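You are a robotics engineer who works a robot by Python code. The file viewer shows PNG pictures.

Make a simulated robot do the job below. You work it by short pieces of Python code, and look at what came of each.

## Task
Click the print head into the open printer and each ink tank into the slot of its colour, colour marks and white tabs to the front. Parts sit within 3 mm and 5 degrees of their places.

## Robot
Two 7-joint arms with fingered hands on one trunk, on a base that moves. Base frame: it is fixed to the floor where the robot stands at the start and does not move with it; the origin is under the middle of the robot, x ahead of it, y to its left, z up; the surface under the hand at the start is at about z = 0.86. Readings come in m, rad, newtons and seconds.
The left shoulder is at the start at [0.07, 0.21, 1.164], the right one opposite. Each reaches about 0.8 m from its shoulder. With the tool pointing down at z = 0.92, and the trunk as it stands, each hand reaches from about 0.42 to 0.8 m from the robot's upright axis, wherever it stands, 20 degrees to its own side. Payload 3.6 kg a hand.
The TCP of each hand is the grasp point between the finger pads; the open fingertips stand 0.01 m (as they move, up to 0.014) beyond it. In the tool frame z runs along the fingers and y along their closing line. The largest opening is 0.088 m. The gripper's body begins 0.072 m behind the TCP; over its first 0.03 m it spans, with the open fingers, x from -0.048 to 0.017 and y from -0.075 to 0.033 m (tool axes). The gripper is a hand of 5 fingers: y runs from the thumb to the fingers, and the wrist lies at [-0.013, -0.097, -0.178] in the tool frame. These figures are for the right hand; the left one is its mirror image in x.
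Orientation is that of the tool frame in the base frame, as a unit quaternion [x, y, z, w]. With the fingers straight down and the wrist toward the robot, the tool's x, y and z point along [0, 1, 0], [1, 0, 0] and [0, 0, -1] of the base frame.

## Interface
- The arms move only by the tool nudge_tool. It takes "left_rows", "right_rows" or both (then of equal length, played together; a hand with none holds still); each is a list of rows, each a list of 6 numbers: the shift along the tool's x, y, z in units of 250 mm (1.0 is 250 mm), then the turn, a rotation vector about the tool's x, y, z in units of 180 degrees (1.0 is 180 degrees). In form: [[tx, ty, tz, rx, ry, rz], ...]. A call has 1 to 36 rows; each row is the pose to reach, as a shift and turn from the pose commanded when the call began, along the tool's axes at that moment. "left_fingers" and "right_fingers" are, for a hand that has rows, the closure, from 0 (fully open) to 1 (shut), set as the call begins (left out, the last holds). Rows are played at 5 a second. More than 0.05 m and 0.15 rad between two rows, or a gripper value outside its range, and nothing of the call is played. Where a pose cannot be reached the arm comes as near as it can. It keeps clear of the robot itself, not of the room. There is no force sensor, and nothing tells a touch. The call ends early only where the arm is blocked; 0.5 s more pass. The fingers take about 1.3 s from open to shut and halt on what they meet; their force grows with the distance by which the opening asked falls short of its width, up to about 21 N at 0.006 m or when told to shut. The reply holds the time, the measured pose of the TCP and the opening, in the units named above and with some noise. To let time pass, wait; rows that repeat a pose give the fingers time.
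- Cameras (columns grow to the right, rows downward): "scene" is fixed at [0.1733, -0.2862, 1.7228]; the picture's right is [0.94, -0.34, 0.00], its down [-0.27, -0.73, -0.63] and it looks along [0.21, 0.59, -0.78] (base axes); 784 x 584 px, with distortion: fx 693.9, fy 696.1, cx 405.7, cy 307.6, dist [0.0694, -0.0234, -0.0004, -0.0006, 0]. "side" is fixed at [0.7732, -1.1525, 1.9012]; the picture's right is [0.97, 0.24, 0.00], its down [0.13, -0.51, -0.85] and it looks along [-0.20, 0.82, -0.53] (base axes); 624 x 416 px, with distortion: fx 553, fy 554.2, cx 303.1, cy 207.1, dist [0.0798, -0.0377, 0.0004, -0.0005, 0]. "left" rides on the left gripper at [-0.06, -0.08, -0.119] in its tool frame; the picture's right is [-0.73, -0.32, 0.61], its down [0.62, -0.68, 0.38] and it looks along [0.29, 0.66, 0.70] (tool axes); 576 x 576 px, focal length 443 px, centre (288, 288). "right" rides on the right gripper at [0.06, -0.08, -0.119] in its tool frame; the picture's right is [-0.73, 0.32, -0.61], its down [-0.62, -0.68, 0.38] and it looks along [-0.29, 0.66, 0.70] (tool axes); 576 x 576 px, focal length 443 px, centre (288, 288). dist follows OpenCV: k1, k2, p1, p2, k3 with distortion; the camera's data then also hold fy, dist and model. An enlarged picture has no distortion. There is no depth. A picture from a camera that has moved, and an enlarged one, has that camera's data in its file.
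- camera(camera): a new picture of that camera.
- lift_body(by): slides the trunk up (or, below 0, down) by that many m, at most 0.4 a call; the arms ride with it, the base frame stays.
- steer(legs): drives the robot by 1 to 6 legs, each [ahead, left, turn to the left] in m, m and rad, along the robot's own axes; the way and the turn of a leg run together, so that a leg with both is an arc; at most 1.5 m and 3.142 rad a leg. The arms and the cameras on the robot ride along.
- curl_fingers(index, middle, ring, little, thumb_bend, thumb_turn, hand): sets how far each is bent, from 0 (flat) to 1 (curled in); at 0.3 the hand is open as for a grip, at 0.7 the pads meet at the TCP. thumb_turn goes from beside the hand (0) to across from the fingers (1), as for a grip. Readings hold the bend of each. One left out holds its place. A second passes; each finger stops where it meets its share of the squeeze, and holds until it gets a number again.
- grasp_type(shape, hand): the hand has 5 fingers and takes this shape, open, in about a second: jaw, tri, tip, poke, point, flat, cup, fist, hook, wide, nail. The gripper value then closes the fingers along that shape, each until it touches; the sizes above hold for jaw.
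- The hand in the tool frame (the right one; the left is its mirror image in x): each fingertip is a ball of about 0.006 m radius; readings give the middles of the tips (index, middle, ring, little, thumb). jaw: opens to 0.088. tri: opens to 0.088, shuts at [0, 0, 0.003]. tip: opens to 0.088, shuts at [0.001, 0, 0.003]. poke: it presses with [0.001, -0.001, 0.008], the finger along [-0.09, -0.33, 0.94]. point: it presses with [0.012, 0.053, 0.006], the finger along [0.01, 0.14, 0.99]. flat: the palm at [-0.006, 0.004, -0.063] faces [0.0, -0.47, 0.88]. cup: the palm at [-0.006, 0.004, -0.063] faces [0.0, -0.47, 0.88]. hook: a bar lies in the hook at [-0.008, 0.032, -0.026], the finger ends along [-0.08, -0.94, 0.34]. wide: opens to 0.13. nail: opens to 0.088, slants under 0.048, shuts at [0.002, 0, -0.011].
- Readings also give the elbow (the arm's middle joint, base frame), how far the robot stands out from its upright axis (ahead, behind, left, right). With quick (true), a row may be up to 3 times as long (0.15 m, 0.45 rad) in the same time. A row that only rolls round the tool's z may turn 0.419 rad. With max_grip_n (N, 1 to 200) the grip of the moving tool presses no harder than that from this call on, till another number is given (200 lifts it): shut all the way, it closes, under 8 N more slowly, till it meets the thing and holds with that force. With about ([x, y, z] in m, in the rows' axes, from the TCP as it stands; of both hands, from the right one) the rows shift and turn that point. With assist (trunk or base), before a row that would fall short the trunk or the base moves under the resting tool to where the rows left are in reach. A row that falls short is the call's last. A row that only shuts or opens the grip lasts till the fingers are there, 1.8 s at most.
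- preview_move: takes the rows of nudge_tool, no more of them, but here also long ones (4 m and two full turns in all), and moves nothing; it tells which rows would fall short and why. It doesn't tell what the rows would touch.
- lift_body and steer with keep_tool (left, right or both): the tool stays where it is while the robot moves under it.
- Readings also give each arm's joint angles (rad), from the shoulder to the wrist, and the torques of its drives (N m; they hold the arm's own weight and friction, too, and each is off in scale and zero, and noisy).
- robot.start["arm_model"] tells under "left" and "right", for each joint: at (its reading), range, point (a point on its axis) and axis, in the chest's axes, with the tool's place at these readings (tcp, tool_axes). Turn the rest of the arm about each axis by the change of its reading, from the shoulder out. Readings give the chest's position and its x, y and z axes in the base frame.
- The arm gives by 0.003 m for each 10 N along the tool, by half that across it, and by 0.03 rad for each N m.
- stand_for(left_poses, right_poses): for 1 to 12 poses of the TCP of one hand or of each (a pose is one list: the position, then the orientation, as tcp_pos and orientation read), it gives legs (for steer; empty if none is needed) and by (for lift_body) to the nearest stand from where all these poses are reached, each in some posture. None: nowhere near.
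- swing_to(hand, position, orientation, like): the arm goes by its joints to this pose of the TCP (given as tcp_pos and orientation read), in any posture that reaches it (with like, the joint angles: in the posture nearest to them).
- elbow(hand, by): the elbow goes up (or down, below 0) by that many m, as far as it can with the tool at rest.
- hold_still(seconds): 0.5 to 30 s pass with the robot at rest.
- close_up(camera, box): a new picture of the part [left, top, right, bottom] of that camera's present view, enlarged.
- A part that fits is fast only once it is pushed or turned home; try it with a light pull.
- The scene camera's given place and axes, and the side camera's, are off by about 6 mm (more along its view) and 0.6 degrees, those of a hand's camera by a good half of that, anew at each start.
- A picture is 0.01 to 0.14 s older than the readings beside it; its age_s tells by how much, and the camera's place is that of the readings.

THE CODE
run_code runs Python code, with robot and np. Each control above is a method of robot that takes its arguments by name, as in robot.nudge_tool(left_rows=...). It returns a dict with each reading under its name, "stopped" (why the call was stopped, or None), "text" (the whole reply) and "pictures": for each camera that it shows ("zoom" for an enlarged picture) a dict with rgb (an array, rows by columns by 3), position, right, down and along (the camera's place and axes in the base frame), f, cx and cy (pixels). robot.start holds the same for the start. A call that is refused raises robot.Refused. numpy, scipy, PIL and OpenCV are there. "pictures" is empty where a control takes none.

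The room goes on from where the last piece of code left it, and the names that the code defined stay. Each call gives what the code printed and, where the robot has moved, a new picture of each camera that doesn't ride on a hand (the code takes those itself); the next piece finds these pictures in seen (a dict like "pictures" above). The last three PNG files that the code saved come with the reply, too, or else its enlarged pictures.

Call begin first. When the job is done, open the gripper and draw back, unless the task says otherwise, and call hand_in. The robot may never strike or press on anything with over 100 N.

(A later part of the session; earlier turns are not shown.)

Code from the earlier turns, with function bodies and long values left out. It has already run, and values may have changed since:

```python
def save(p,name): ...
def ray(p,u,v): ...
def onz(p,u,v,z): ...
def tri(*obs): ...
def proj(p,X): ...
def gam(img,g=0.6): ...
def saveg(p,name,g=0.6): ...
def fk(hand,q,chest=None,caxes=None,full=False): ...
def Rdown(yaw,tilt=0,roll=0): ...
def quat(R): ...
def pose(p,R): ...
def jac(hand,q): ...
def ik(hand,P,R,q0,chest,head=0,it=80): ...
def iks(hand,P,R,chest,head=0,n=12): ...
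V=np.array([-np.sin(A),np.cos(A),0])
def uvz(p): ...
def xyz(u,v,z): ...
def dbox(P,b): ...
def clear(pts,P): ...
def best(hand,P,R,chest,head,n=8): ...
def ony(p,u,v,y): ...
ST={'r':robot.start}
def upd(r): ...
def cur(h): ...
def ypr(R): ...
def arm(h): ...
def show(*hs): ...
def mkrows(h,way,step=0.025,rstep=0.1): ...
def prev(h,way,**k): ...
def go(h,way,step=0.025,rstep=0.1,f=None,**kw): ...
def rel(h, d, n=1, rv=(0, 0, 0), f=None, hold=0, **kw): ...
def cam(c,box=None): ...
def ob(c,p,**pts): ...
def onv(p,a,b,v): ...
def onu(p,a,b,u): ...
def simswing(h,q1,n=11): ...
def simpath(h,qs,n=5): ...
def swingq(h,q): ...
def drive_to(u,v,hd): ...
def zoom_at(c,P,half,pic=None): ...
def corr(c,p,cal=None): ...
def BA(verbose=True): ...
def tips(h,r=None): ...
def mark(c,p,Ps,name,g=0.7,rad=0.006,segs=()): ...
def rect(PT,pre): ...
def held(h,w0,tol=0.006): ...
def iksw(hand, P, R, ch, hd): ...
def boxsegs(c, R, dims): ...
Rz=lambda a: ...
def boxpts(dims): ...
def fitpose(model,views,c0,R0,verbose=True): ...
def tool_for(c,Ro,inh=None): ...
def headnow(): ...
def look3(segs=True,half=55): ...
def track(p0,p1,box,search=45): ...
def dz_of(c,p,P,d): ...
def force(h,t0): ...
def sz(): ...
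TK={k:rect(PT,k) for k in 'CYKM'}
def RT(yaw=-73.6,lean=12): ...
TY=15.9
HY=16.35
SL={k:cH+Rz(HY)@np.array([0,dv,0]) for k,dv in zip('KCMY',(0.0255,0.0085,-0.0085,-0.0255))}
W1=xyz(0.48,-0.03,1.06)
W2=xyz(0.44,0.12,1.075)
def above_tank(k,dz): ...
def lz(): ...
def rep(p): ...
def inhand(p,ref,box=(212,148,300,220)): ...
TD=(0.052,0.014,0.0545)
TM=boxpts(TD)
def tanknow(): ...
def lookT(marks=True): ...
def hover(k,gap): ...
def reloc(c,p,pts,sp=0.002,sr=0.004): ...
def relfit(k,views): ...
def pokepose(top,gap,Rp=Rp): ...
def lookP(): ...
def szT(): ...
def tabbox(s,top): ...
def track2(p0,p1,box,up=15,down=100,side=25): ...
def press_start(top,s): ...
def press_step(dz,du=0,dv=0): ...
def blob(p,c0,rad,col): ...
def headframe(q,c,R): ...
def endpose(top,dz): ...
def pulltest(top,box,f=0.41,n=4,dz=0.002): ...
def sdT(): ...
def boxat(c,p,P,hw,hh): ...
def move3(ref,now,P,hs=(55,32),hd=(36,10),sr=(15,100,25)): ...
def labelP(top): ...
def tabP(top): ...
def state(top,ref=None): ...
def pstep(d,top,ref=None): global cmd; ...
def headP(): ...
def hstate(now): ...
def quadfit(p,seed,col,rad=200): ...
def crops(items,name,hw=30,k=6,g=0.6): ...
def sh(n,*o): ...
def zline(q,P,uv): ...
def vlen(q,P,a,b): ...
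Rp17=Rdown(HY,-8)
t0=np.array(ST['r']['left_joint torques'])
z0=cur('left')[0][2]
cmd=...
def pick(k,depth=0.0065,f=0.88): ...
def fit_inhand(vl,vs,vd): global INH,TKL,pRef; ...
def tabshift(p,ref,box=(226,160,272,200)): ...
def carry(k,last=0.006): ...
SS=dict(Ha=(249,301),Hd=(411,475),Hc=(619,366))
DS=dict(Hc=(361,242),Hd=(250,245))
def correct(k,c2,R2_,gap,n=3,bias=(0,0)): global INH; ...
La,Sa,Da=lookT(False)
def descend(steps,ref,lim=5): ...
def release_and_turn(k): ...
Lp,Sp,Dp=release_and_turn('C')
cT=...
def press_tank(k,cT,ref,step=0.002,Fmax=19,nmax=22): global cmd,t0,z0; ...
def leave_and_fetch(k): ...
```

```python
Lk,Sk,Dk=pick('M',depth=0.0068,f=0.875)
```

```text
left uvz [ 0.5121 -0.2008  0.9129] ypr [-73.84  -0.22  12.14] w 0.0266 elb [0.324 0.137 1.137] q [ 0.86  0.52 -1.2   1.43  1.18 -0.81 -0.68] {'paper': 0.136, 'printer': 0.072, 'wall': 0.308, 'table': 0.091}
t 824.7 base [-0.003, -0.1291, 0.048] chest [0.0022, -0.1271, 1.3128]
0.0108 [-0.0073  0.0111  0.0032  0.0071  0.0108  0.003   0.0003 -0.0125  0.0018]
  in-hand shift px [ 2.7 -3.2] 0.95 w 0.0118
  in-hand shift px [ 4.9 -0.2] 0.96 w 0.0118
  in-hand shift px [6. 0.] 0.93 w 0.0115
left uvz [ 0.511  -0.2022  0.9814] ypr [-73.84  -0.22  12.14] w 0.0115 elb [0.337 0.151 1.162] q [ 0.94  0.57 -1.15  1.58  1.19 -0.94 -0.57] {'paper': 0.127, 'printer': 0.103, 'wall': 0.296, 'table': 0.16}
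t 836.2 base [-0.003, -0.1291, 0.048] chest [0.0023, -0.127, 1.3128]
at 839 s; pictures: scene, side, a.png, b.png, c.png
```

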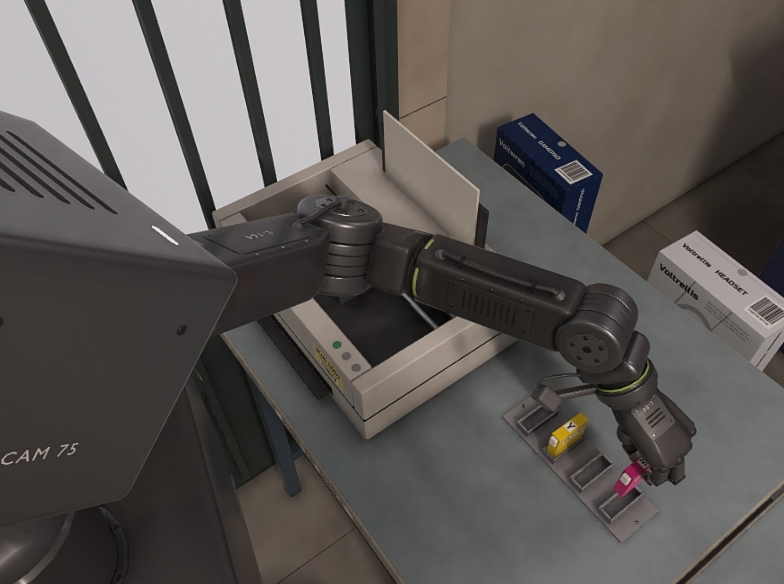

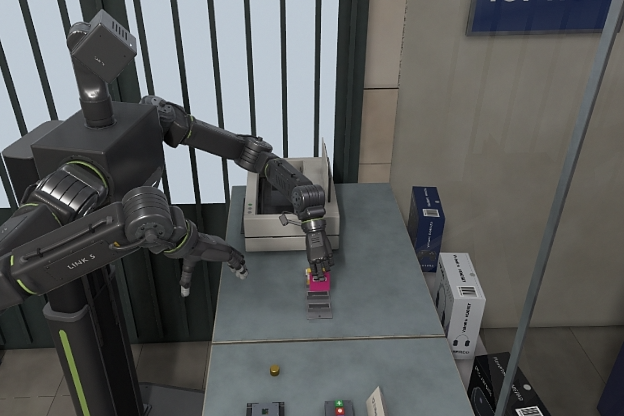

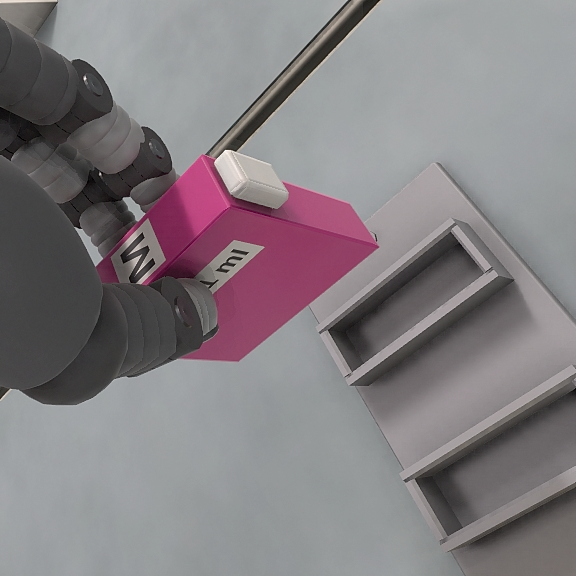

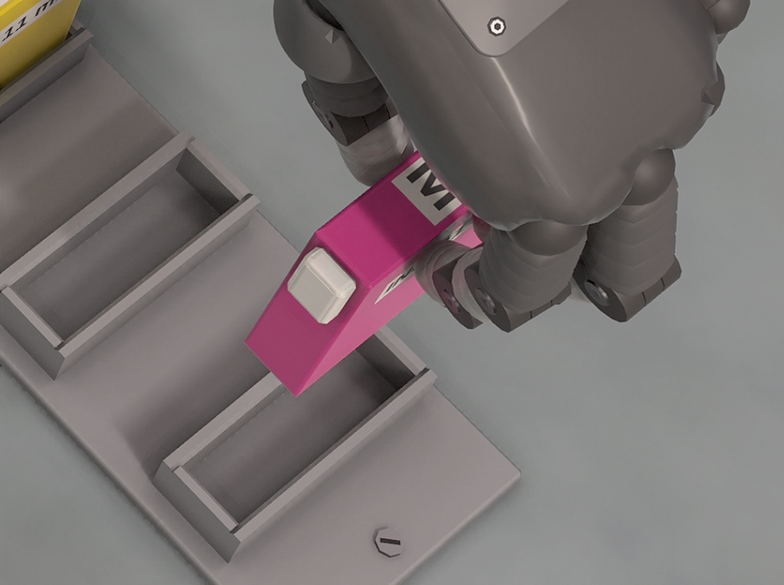

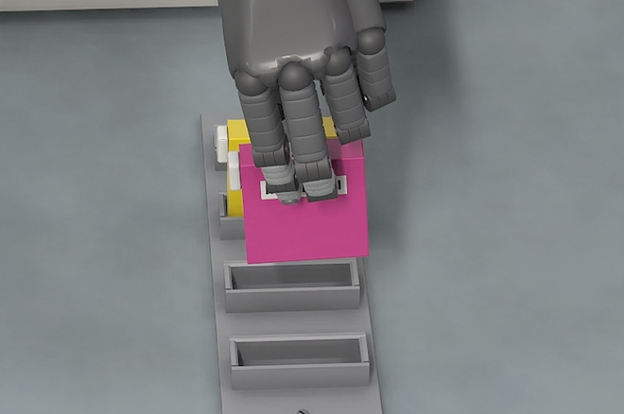

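```python
pRef=Lk
for d in ([0,0,-0.012],[0.01,0,0.012],[-0.01,0,0]):
    rel('left',d,n=2,hold=5); tabshift(lz(),pRef)
```

```text
shift px [4.  4.9] 0.97 [1.2 4.8] 0.9 w 0.0105
  shift px [4.  4.9] 0.96 [1.2 4.8] 0.9 w 0.0105
  shift px [4.  4.9] 0.97 [1.2 4.8] 0.9 w 0.0105
at 848 s; pictures: scene, side, 699_zoom.png, 701_zoom.png, 703_zoom.png
```

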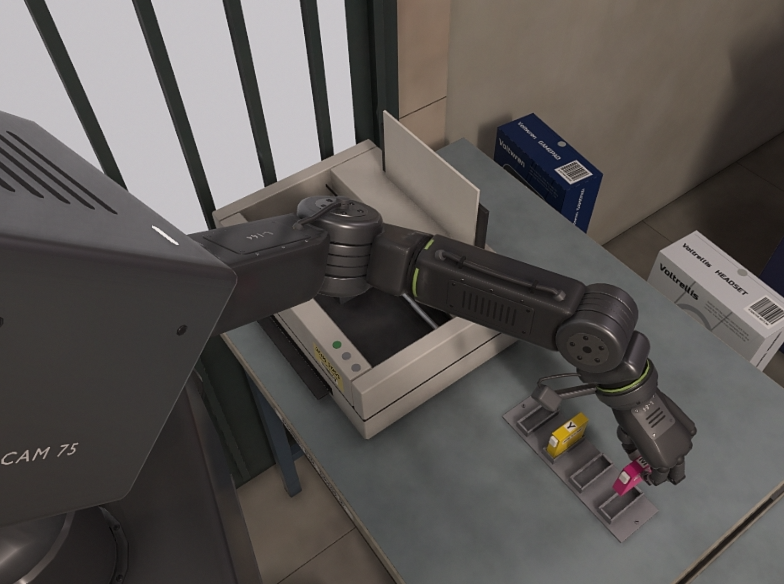

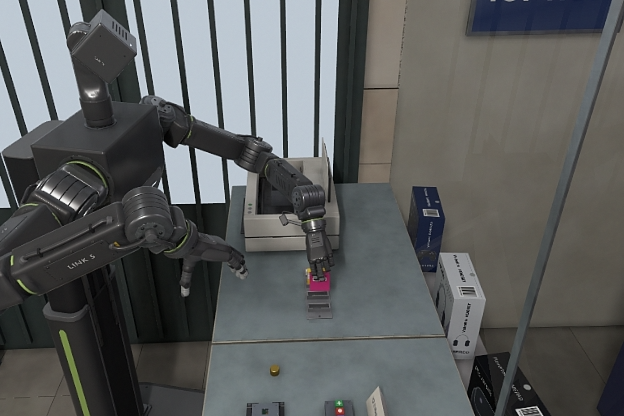

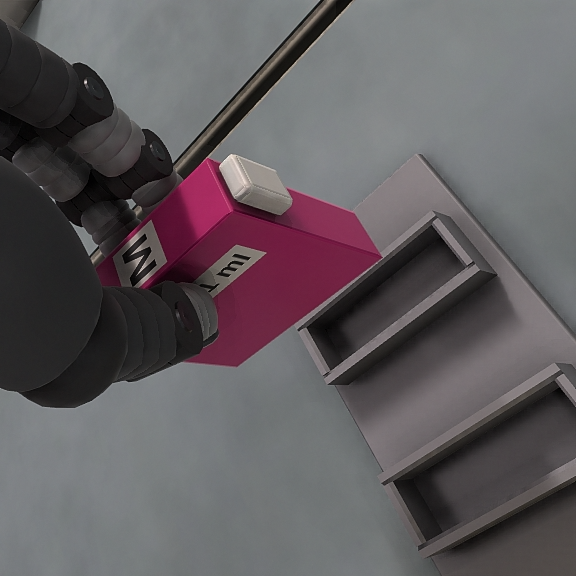

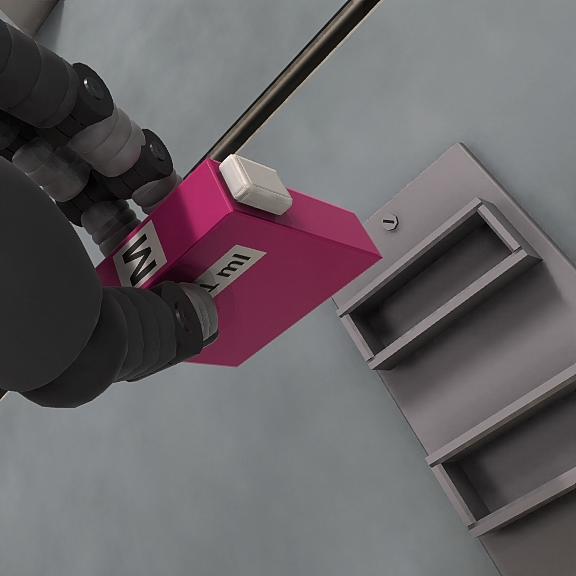

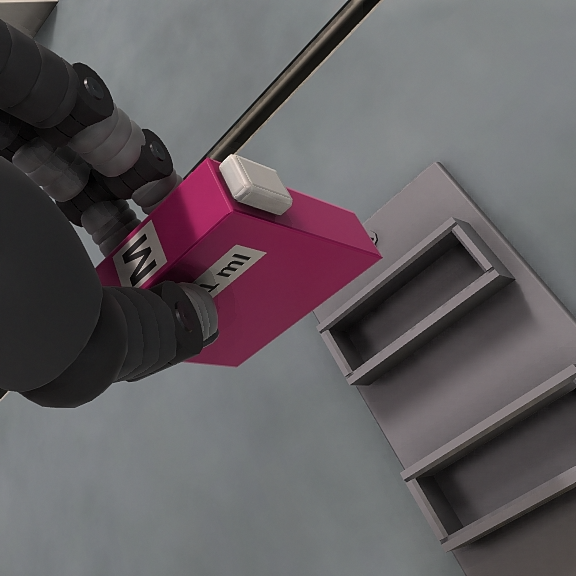

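```python
Lk=lz(); P,R=cur('left'); TKL=dict(d=(207,158),a=(234,210),ab=(383,256),db=(354,212),bb=(238,366))
c2,R2_=fitpose(TM,[('left',Lk,TKL,1)],P+[0,0,0.008],Rz(TY)); INH=(R.T@(c2-P),R.T@R2_); pRef=Lk
def carry(k):
    for P_ in [np.r_[cur('left')[0][:2],1.03]+0.04*V,xyz(0.49,-0.06,1.06),xyz(0.46,0.04,1.07),xyz(0.43,0.17,1.08)]:
        go('left',[(P_,RT())],step=0.016)
        if not tabshift(lz(),pRef): print('CHECK'); return False
    go('left',[hover(k,0.034)],step=0.016); show('left'); print('slot',uvz(SL[k])); return True
ok=carry('M')
La,Sa,Da=lookT(); tabshift(La,pRef)
```

```text
fit [ 0.5121 -0.2022  0.9854] yaw,pitch,roll [14.33 -0.8   1.73] res mm [ 0.2 -0.  -0.1  0.1 -0.1  0.1  0.  -0.2  0.   0.1]
  shift px [-0.  0.] 1.0 [0. 0.] 1.0 w 0.0105
  shift px [-0.1  0.1] 0.92 [0.  0.1] 0.99 w 0.0105
  shift px [-0.1  0.2] 0.87 [0.2 0.1] 0.97 w 0.0106
  shift px [ 0.4 -0.1] 0.89 [0.8 0.1] 0.98 w 0.0106
left uvz [0.419  0.2744 1.0869] ypr [-71.9   -1.71  11.23] w 0.0106 elb [0.123 0.37  1.366] q [ 0.77  1.87 -1.16  1.68  2.52 -1.06 -1.89] {'paper': 0.096, 'printer': 0.135, 'wall': 0.078, 'table': 0.265}
t 865.1 base [-0.003, -0.1291, 0.048] chest [0.0023, -0.1251, 1.3131]
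slot [0.4223 0.276  1.0029]
pred top [0.4208 0.2743 1.09  ] bottom [0.4207 0.2745 1.0355] [16.27  0.06  0.24]
  shift px [0.7 0.4] 0.71 [1.  0.1] 0.97 w 0.0106
at 867 s; pictures: scene, side, a.png, b.png, c.png
```

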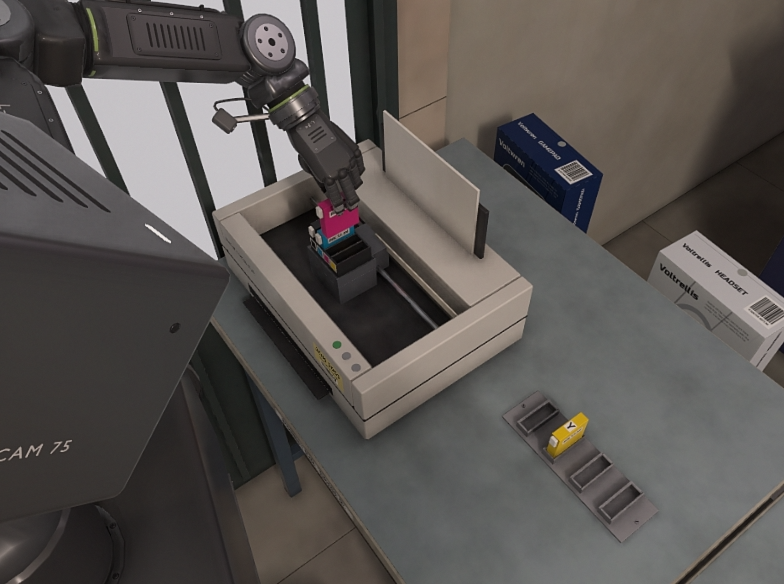

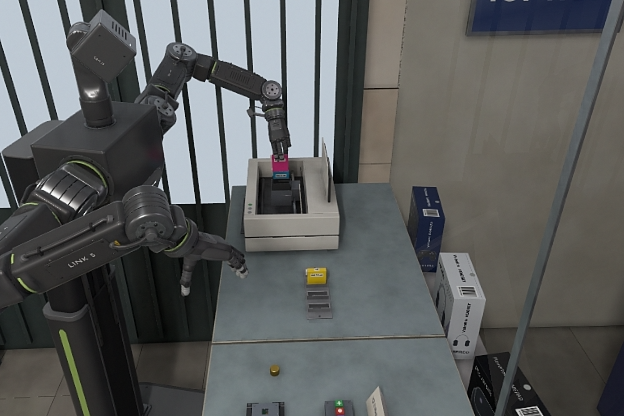

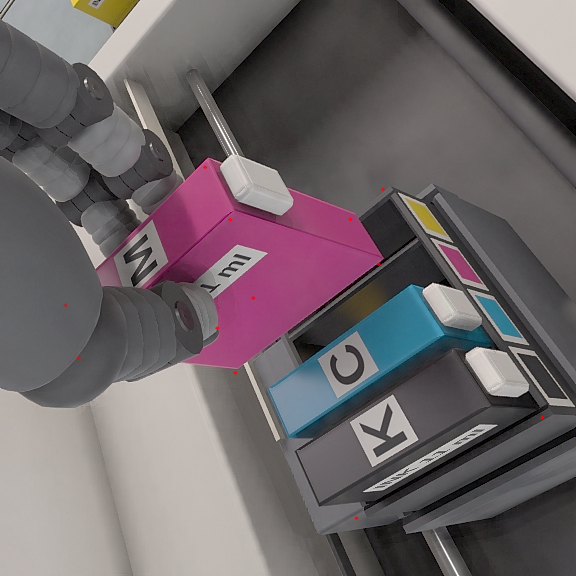

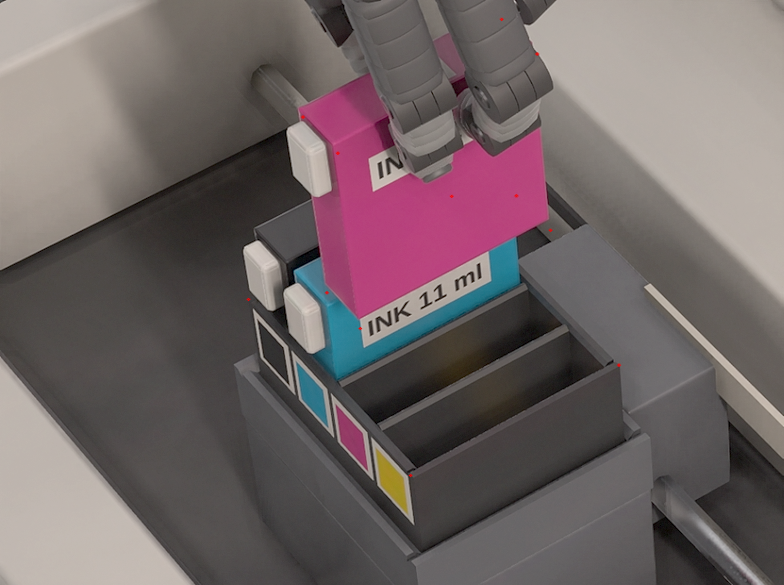

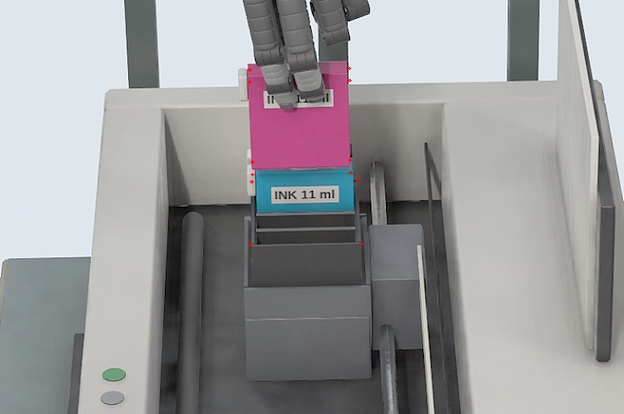

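```python
TKL=dict(d=(208,158),a=(235,210),ab=(384,256),db=(355,212),bb=(239,366))
c2,R2_=relfit('M',[('left',La,dict(Hd=(392,186),Ha=(550,414),Hb=(364,517),cd=(434,184),cb=(407,533)),TKL,1),
 ('scene',Sa,SS,dict(a=(299,108),d=(334,145),ab=(326,284),db=(359,319),cb=(549,220)),0.8),
 ('side',Da,DS,dict(a=(248,65),d=(248,77),c=(347,74),db=(252,170),cb=(349,167),b=(346,61)),0.5)])
pRef=La
correct('M',c2,R2_,0.005,n=8,bias=(0,-0.0005)); show('left')
La,Sa,Da=lookT(False); tabshift(La,pRef)
```

```text
reloc left [-0.7  1.  -0.7] [ 0.11 -0.58  0.01] rms mm 0.48
 reloc scene [-0.1 -0.2 -0.1] [ 0. -0.  0.] rms mm 0.15
 reloc side [0.1 0.  0. ] [-0.  0.  0.] rms mm 0.36
1 bottom - slot mm [-2.1 -2.1 35. ] rot deg (u,v,z) [-0.2  -0.07 -0.17]
2 bottom - slot mm [-1.5 -1.3 35.7] rot deg (u,v,z) [ 0.25 -0.65 -0.15]
3 bottom - slot mm [-2.1 -1.7 35.6] rot deg (u,v,z) [-0.25 -0.29  0.04]
corr [ 0.0023  0.001  -0.0306] [ 0.25  0.28 -0.04]
left uvz [0.4216 0.2763 1.057 ] ypr [-71.89  -1.56  11.02] w 0.0106 elb [0.13  0.37  1.355] q [ 0.76  1.82 -1.22  1.65  2.53 -1.02 -1.94] {'paper': 0.088, 'printer': 0.105, 'wall': 0.078, 'table': 0.235}
t 872.5 base [-0.003, -0.1291, 0.048] chest [0.0024, -0.1253, 1.3131]
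pred top [0.4225 0.2765 1.0632] bottom [0.4226 0.2764 1.0087] [16.4  -0.08 -0.1 ]
  shift px [ 0. -0.] 0.99 [0. 0.] 1.0 w 0.0106
at 875 s; pictures: scene, side, a.png, b.png, c.png
```

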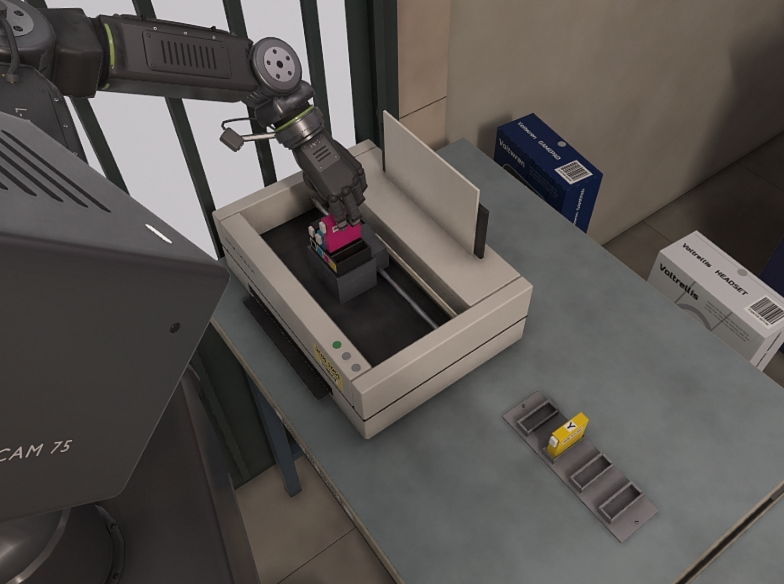

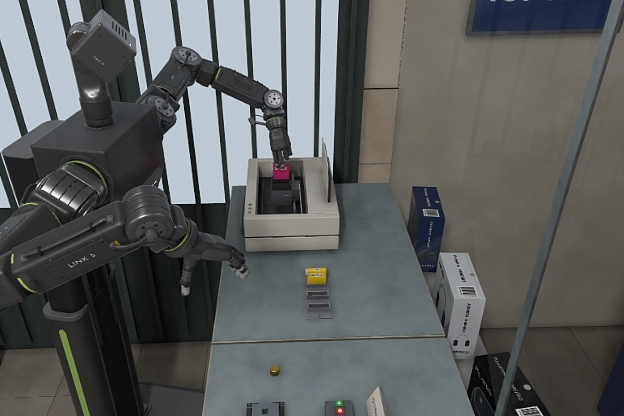

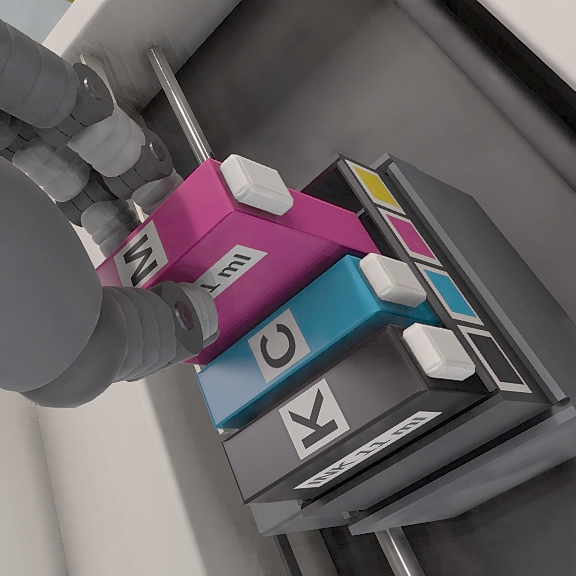

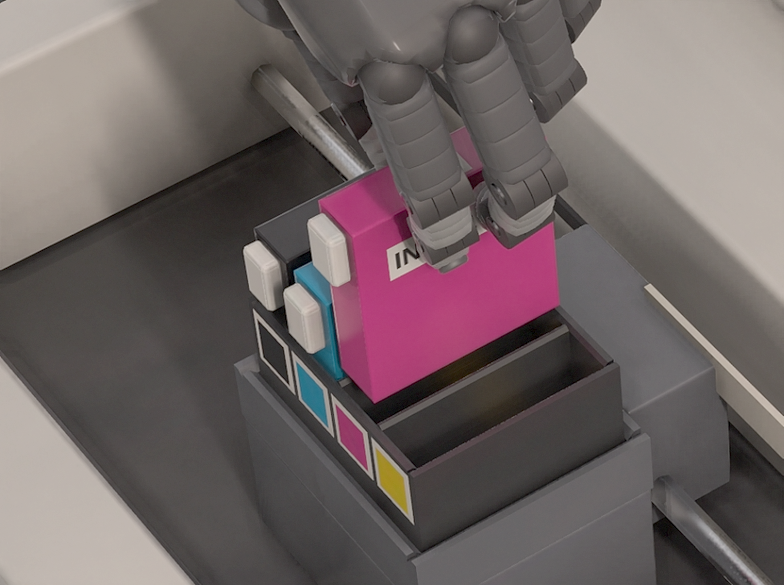

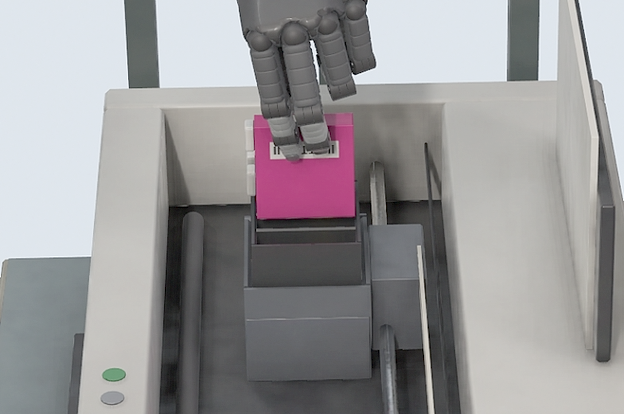

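```python
c2,R2_=relfit('M',[('left',La,dict(Hd=(342,155),Ha=(499,389),Hb=(305,517),cd=(389,153),cb=(352,534),ca=(572,404)),TKL,1),
 ('scene',Sa,SS,dict(a=(317,198),d=(352,234),ab=(342,368),db=(375,403),cb=(560,305)),0.8),
 ('side',Da,DS,dict(a=(254,115),d=(254,129),c=(353,126),db=(257,220),cb=(355,217),b=(352,113)),0.5)])
correct('M',c2,R2_,0.002,n=2,bias=(0.0003,0)); show('left')
La,Sa,Da=lookT(False)
zz=zoom_at('side',SL['C'],30); saveg(zz,'c.png',0.6)
```

```text
reloc left [-0.8  2.3 -3.1] [ 0.85 -0.34  0.01] rms mm 0.89
 reloc scene [-0.1 -0.2 -0.1] [ 0. -0.  0.] rms mm 0.15
 reloc side [0.1 0.  0. ] [-0.  0.  0.] rms mm 0.36
1 bottom - slot mm [-0.2  0.   6.4] rot deg (u,v,z) [-0.42  0.41 -0.76]
2 bottom - slot mm [0.8 1.  4.3] rot deg (u,v,z) [-0.28 -0.24 -0.24]
3 bottom - slot mm [ 0.3 -0.3  5.5] rot deg (u,v,z) [-0.21  0.14 -0.41]
corr [-0.0001  0.0002 -0.0035] [ 0.21 -0.15  0.41]
left uvz [0.4206 0.275  1.0525] ypr [-71.4   -1.41  11.28] w 0.0106 elb [0.129 0.37  1.356] q [ 0.76  1.82 -1.23  1.66  2.52 -1.   -1.94] {'paper': 0.089, 'printer': 0.102, 'wall': 0.078, 'table': 0.232}
t 878.5 base [-0.003, -0.1291, 0.048] chest [0.0024, -0.1253, 1.3131]
pred top [0.4217 0.2746 1.0584] bottom [0.4218 0.2745 1.0039] [16.43 -0.11 -0.05]
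at 882 s; pictures: scene, side, a.png, b.png, c.png
```

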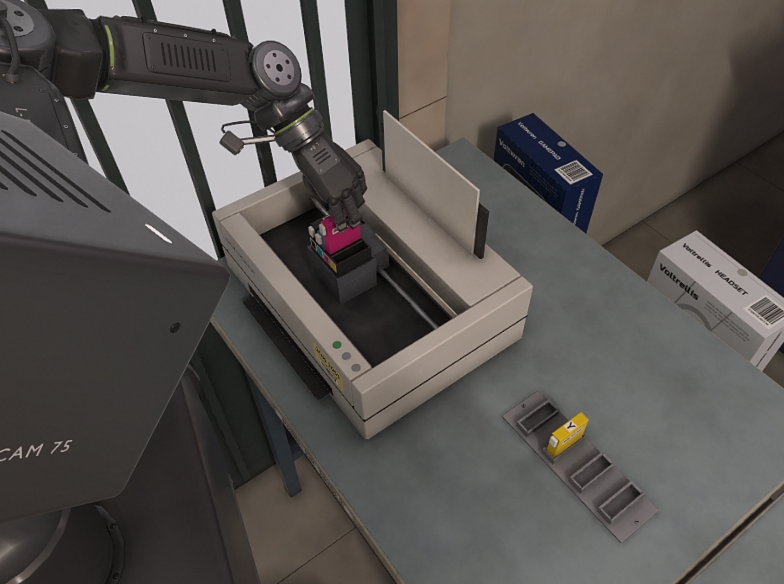

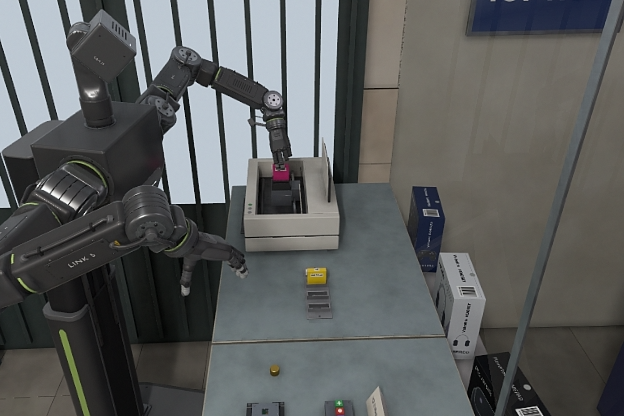

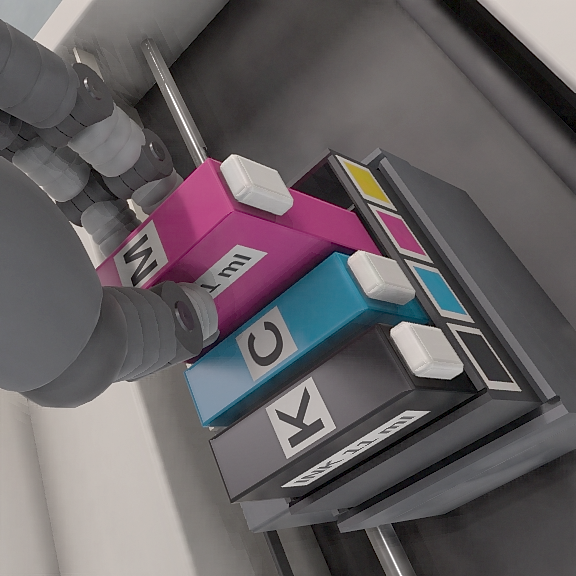

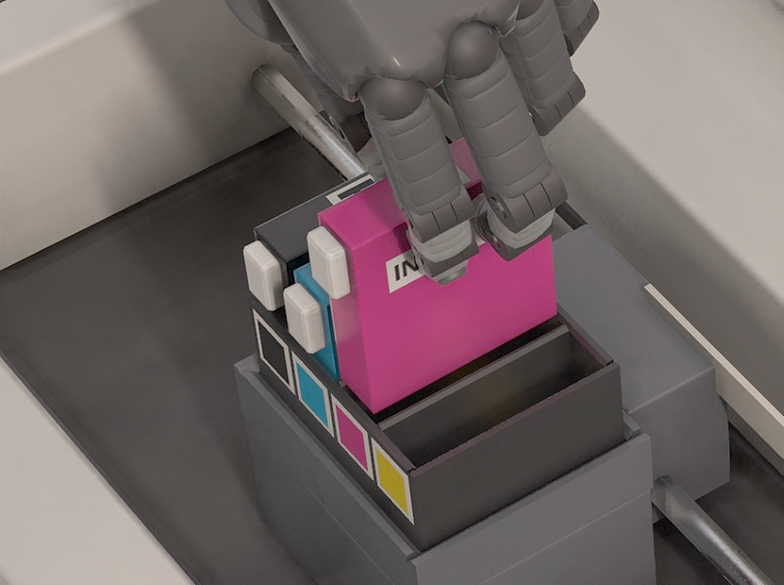

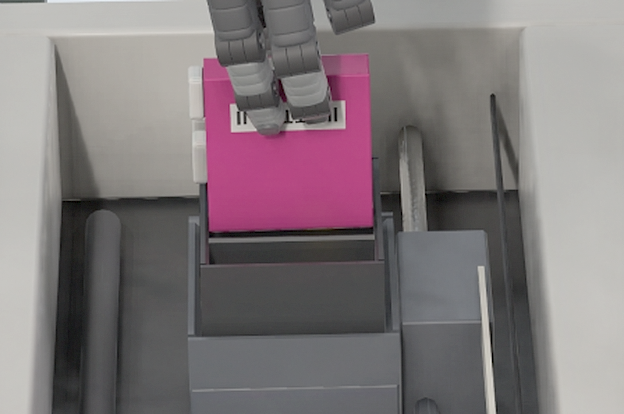

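```python
c2,R2_=relfit('M',[('left',La,dict(Hd=(332,149),Ha=(487,386),Hb=(292,514),cd=(381,149),cb=(341,532),ca=(563,400)),TKL,1),
 ('scene',Sa,SS,dict(a=(316,212),d=(351,248),ab=(341,380),db=(373,415),cb=(557,315)),0.8),
 ('side',zz,dict(Hc=(385,261),Hd=(200,265),cc=(401,331),cd=(188,336)),dict(a=(203,58),d=(203,81),c=(370,74),db=(208,232),cb=(373.5,228),b=(368,54)),0.8)])
crops([(Sa,(373,415)),(Sa,(557,315)),(Sa,(341,380)),(zz,(208,232)),(zz,(373,228)),(La,(355,212))],'a.png',hw=25,k=5)
```

```text
reloc left [-1.   3.8 -3.2] [ 1.07 -0.34  0.03] rms mm 0.89
 reloc scene [-0.1 -0.2 -0.1] [ 0. -0.  0.] rms mm 0.15
 reloc side [-0.2  0.4 -0. ] [-0.01 -0.    0.  ] rms mm 0.38
1 bottom - slot mm [-0.4  0.8  2.4] rot deg (u,v,z) [-0.32  0.21 -0.43]
2 bottom - slot mm [-0.   1.3  0.5] rot deg (u,v,z) [ 0.15 -0.43  0.05]
3 bottom - slot mm [-0.   0.4  1.2] rot deg (u,v,z) [ 0.09 -0.19 -0.15]
at 882 s; pictures: a.png
```

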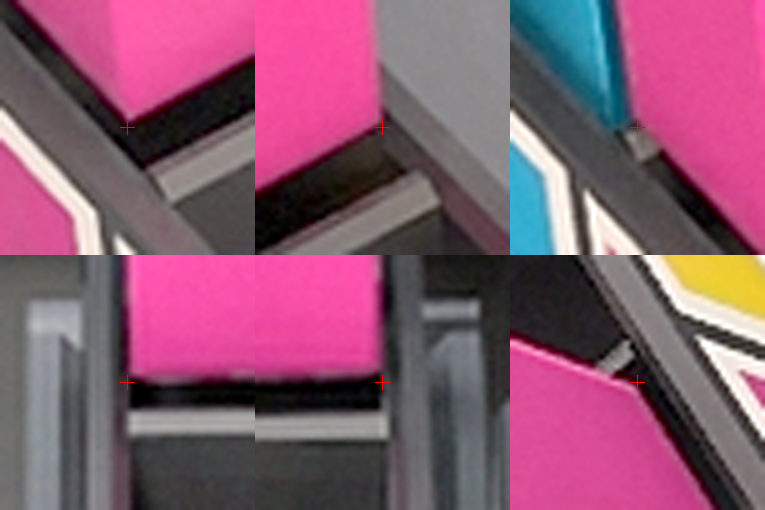

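```python
P,R=cur('left'); INH=(R.T@(c2-P),R.T@R2_)
rel('left',[0.0003,-0.0007,0],n=1,hold=1)
ok=descend([(0.0002,0,0.003),(0.0002,0,0.003),(0,0,0.003),(0,0,0.003)],La); print(ok); show('left')
Lb,Sb,Db=lookT(False)
```

```text
bottom [0.4238 0.2771 1.0022] tcp z 1.0505 shift [ 0.2 -0.2] 0.98 w 0.0106
 bottom [0.424  0.2757 0.9988] tcp z 1.0471 shift [-0.3  0.2] 0.96 w 0.0107
 bottom [0.424  0.2764 0.9969] tcp z 1.0452 shift [ 0.1 -0. ] 0.99 w 0.0107
 bottom [0.4226 0.2783 0.9933] tcp z 1.0416 shift [-1.3 -0.5] 0.95 w 0.0107
True
left uvz [0.4211 0.277  1.0416] ypr [-71.4   -1.4   11.17] w 0.0107 elb [0.134 0.369 1.35 ] q [ 0.75  1.8  -1.25  1.64  2.53 -0.98 -1.96] {'paper': 0.089, 'printer': 0.09, 'wall': 0.078, 'table': 0.22}
t 891.6 base [-0.003, -0.1291, 0.048] chest [0.0024, -0.1253, 1.3131]
pred top [0.4226 0.2782 1.0478] bottom [0.4226 0.2783 0.9933] [16.2  -0.08  0.11]
at 894 s; pictures: scene, side, a.png, b.png, c.png
```

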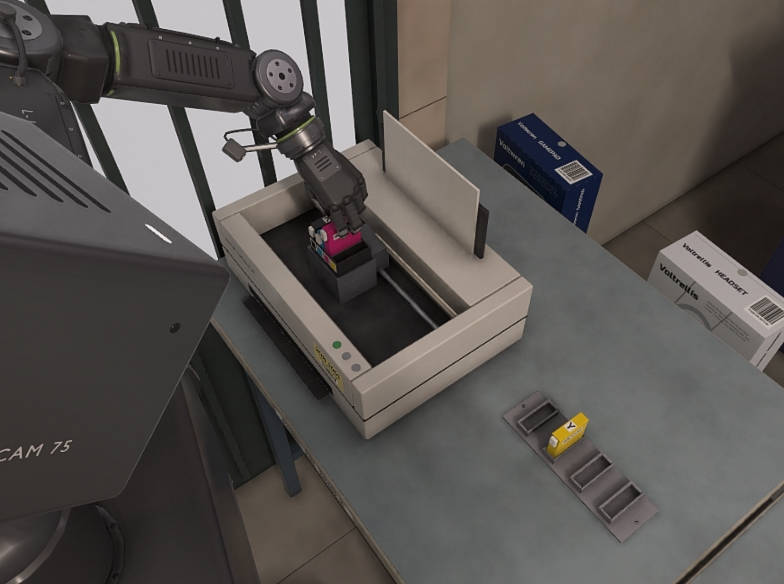

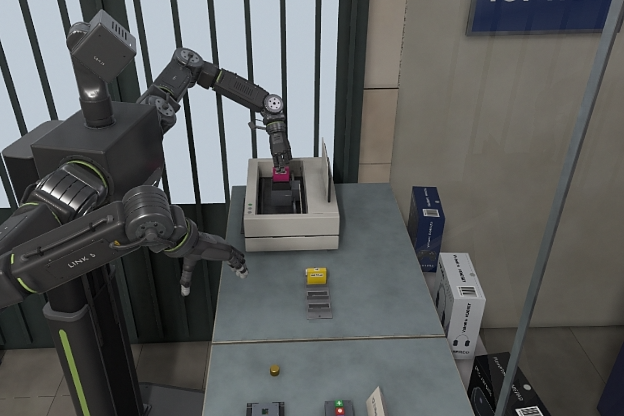

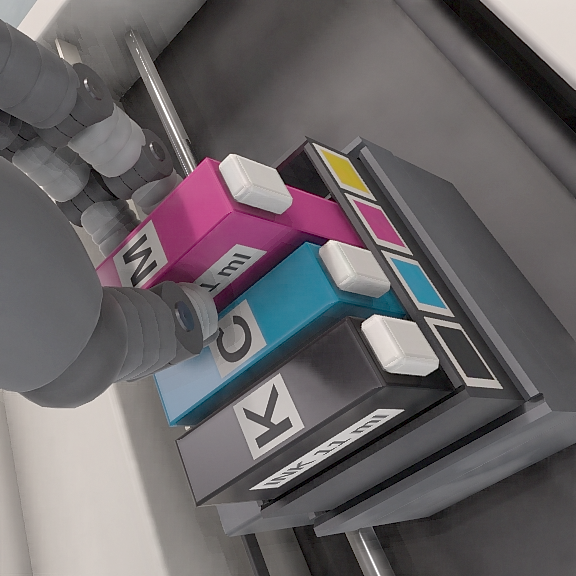

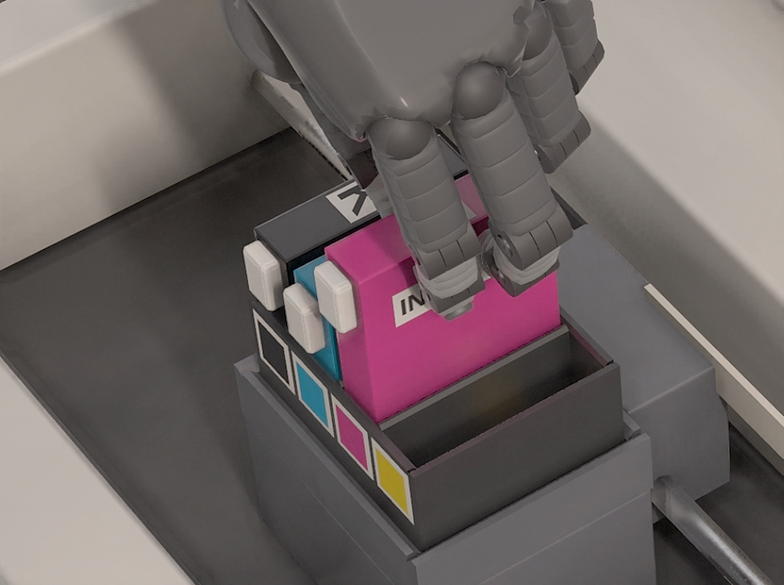

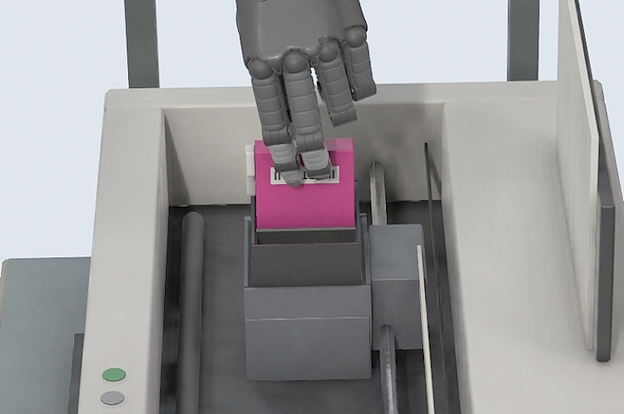

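```python
descend([(0,0,0.0015)],La)
def release_and_turn(k):
    rel('left',[0,0,0],f=0.68,hold=3); rel('left',[0,0,0.05],n=6)
    r=upd(robot.grasp_type(shape='poke',hand='left')); 
    go('left',[(xyz(0.43,0.21,1.085),Rdown(-40)),(xyz(0.43,0.20,1.085),Rp17),(np.r_[SL[k][:2],1.085],Rp17)],step=0.02); show('left')
    return lookP()
Lp,Sp,Dp=release_and_turn('M')
```

```text
bottom [0.4246 0.2765 0.9915] tcp z 1.0398 shift [-4.5 -1.5] 0.93 w 0.0107
left uvz [0.4252 0.2753 1.0838] ypr [16.47 -8.19 -0.04] w 0.0001 elb [0.167 0.287 1.508] q [-0.07  2.34 -0.96  2.22  2.39  0.4  -0.2 ] {'paper': 0.144, 'printer': 0.125, 'wall': 0.157, 'table': 0.255}
t 909.5 base [-0.003, -0.1291, 0.048] chest [0.002, -0.1252, 1.315]
at 912 s; pictures: scene, side, a.png, b.png, c.png
```

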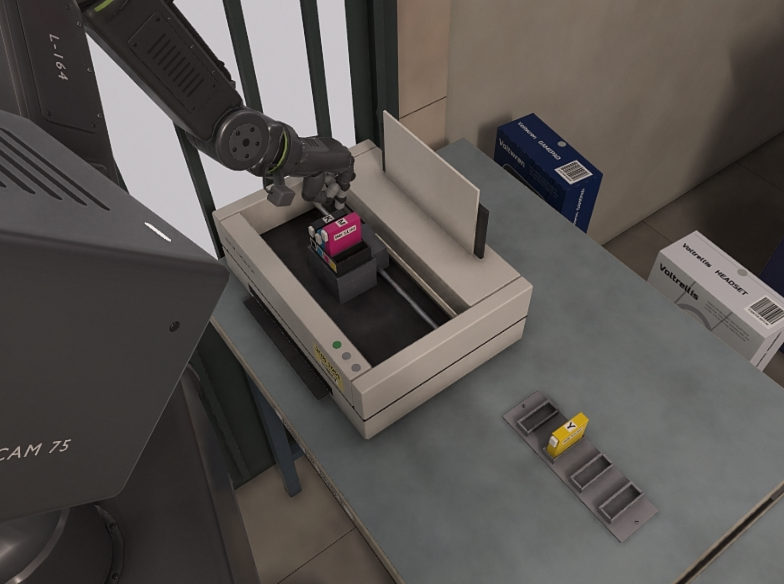

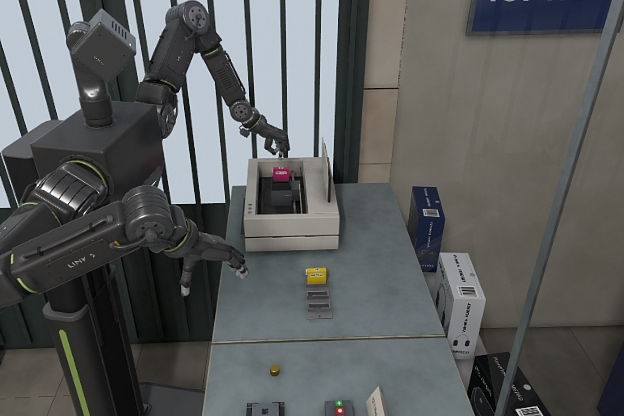

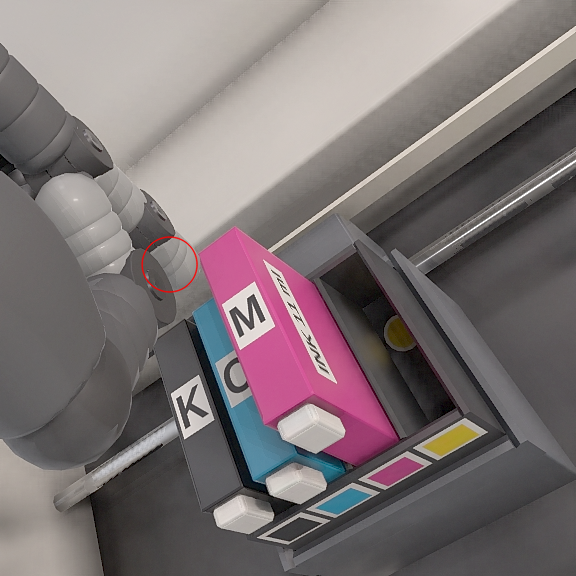

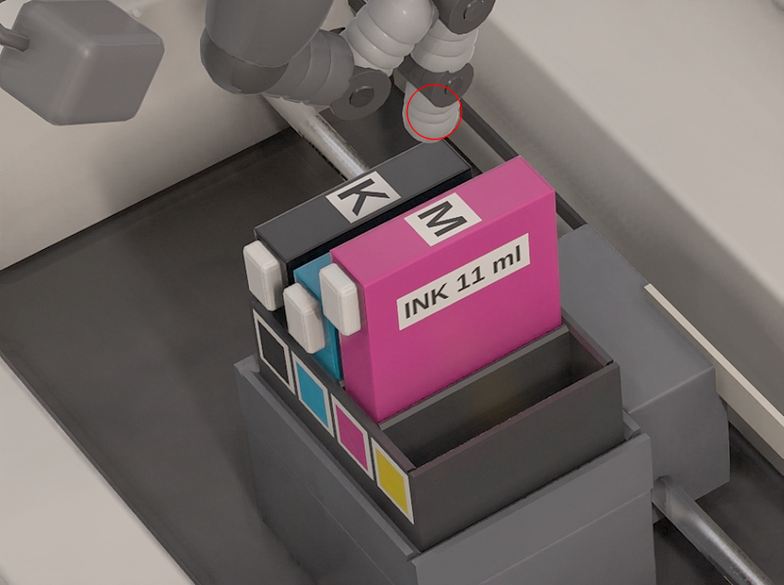

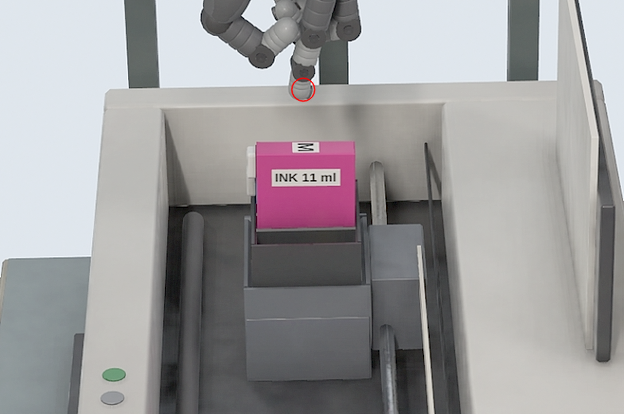

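```python
cT,RT_=fitpose(TM,[('scene',Sp,dict(a=(329,250),b=(519,155),c=(556,190),d=(363,286)),1),('side',Dp,dict(a=(256,143),b=(354,141),c=(355,154),d=(257,157)),0.6)],SL['M']+[0,0,0.04],Rz(HY))
print(uvz(cT), uvz(SL['M']))
```

```text
fit [0.4235 0.2757 1.0459] yaw,pitch,roll [16.35  0.38  1.57] res mm [ 0.   0.2  0.2 -0.1 -0.4  0.   0.   0.3  0.2 -0.2  0.3  0.   0.1  0.1 -0.1 -0.5]
[0.4235 0.2757 1.0459] [0.4223 0.276  1.0029]
at 912 s; pictures: none, as the robot has not moved
```

```python
press_tank('M',cT,(Sp,Dp))
a,b=szT(),sdT(); saveg(a,'b.png',0.6); saveg(b,'c.png',0.6); saveg(lz(),'a.png',0.6); print(hstate((a,b)))
```

```text
tip [0.4226 0.2754 1.0556] top [0.4229 0.2758 1.0459]
cmd -2 lag 0.4 label [-0.01 -0.03  0.03] top 1.0459 0.99 F [-0.1 -0.5  0.2] tip [0.4234 0.2756 1.054 ]
cmd -4 lag 0.4 label [ 0.86  0.49 -0.69] top 1.0452 0.87 F [-3.5 -0.4  3. ] tip [0.4244 0.2764 1.0507]
cmd -6 lag 0.2 label [-0.57  0.8  -3.72] top 1.0422 0.91 F [ 0.1 -0.2 -2.8] tip [0.4257 0.2745 1.0493]
cmd -8 lag -0.6 label [-1.06  0.32 -5.23] top 1.0407 0.87 F [-2.1 -0.3 -0.2] tip [0.4248 0.2768 1.0453]
cmd -10 lag 1.4 label [-0.32  0.44 -6.7 ] top 1.0392 0.9 F [-0.3 -0.5 -2.4] tip [0.4263 0.277  1.0456]
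cmd -12 lag 0.9 label [-0.05  0.5  -8.42] top 1.0375 0.96 F [-2.5 -0.5  1.4] tip [0.4196 0.2756 1.0458]
cmd -14 lag 4.0 label [ 0.51 -0.09 -8.09] top 1.0378 0.92 F [ 0.8 -1.  -6.7] tip [0.4255 0.2744 1.044 ]
cmd -16 lag 5.6 label [ 0.54 -0.15 -8.33] top 1.0376 0.92 F [  0.9  -0.4 -10.5] tip [0.4257 0.2743 1.0436]
cmd -18 lag 6.5 label [  1.32   1.43 -11.79] top 1.0341 0.89 F [  0.   -0.7 -13.8] tip [0.4255 0.2746 1.0438]
cmd -20 lag 2.8 label [ -1.39   0.08 -14.04] top 1.0319 0.81 F [-4.3 -0.9 -3.9] tip [0.4219 0.2751 1.0389]
cmd -22 lag 2.1 label [ -1.23   0.42 -16.13] top 1.0298 0.86 F [-5.1 -0.8 -5.6] tip [0.4213 0.2745 1.0362]
cmd -24 lag 3.9 label [ -1.3    0.14 -17.49] top 1.0284 0.84 F [-3.6 -1.3 -6.9] tip [0.4213 0.275  1.036 ]
cmd -26 lag 3.2 label [ -0.93   0.39 -19.65] top 1.0262 0.85 F [-3.1 -1.4 -5.8] tip [0.4217 0.2735 1.0333]
cmd -28 lag 3.8 label [ -0.77   0.38 -19.86] top 1.0260 0.86 F [-4.6 -1.3 -9.9] tip [0.4207 0.2749 1.0326]
cmd -30 lag 5.1 label [ -0.79   0.14 -20.05] top 1.0258 0.85 F [ -4.4  -2.3 -14.9] tip [0.421  0.2743 1.0321]
cmd -32 lag 6.4 label [ -0.64   0.43 -20.25] top 1.0256 0.84 F [ -6.1  -1.1 -13.5] tip [0.4161 0.2734 1.033 ]
cmd -34 lag 8.7 label [ -0.36   0.32 -20.19] top 1.0257 0.84 F [  6.    1.  -20.1] tip [0.4124 0.2742 1.0318]
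[(array([ 0.27, -0.08]), 0.98), (array([ 0.1 , -0.07]), 0.82)]
at 964 s; pictures: scene, side, b.png, c.png, a.png
```

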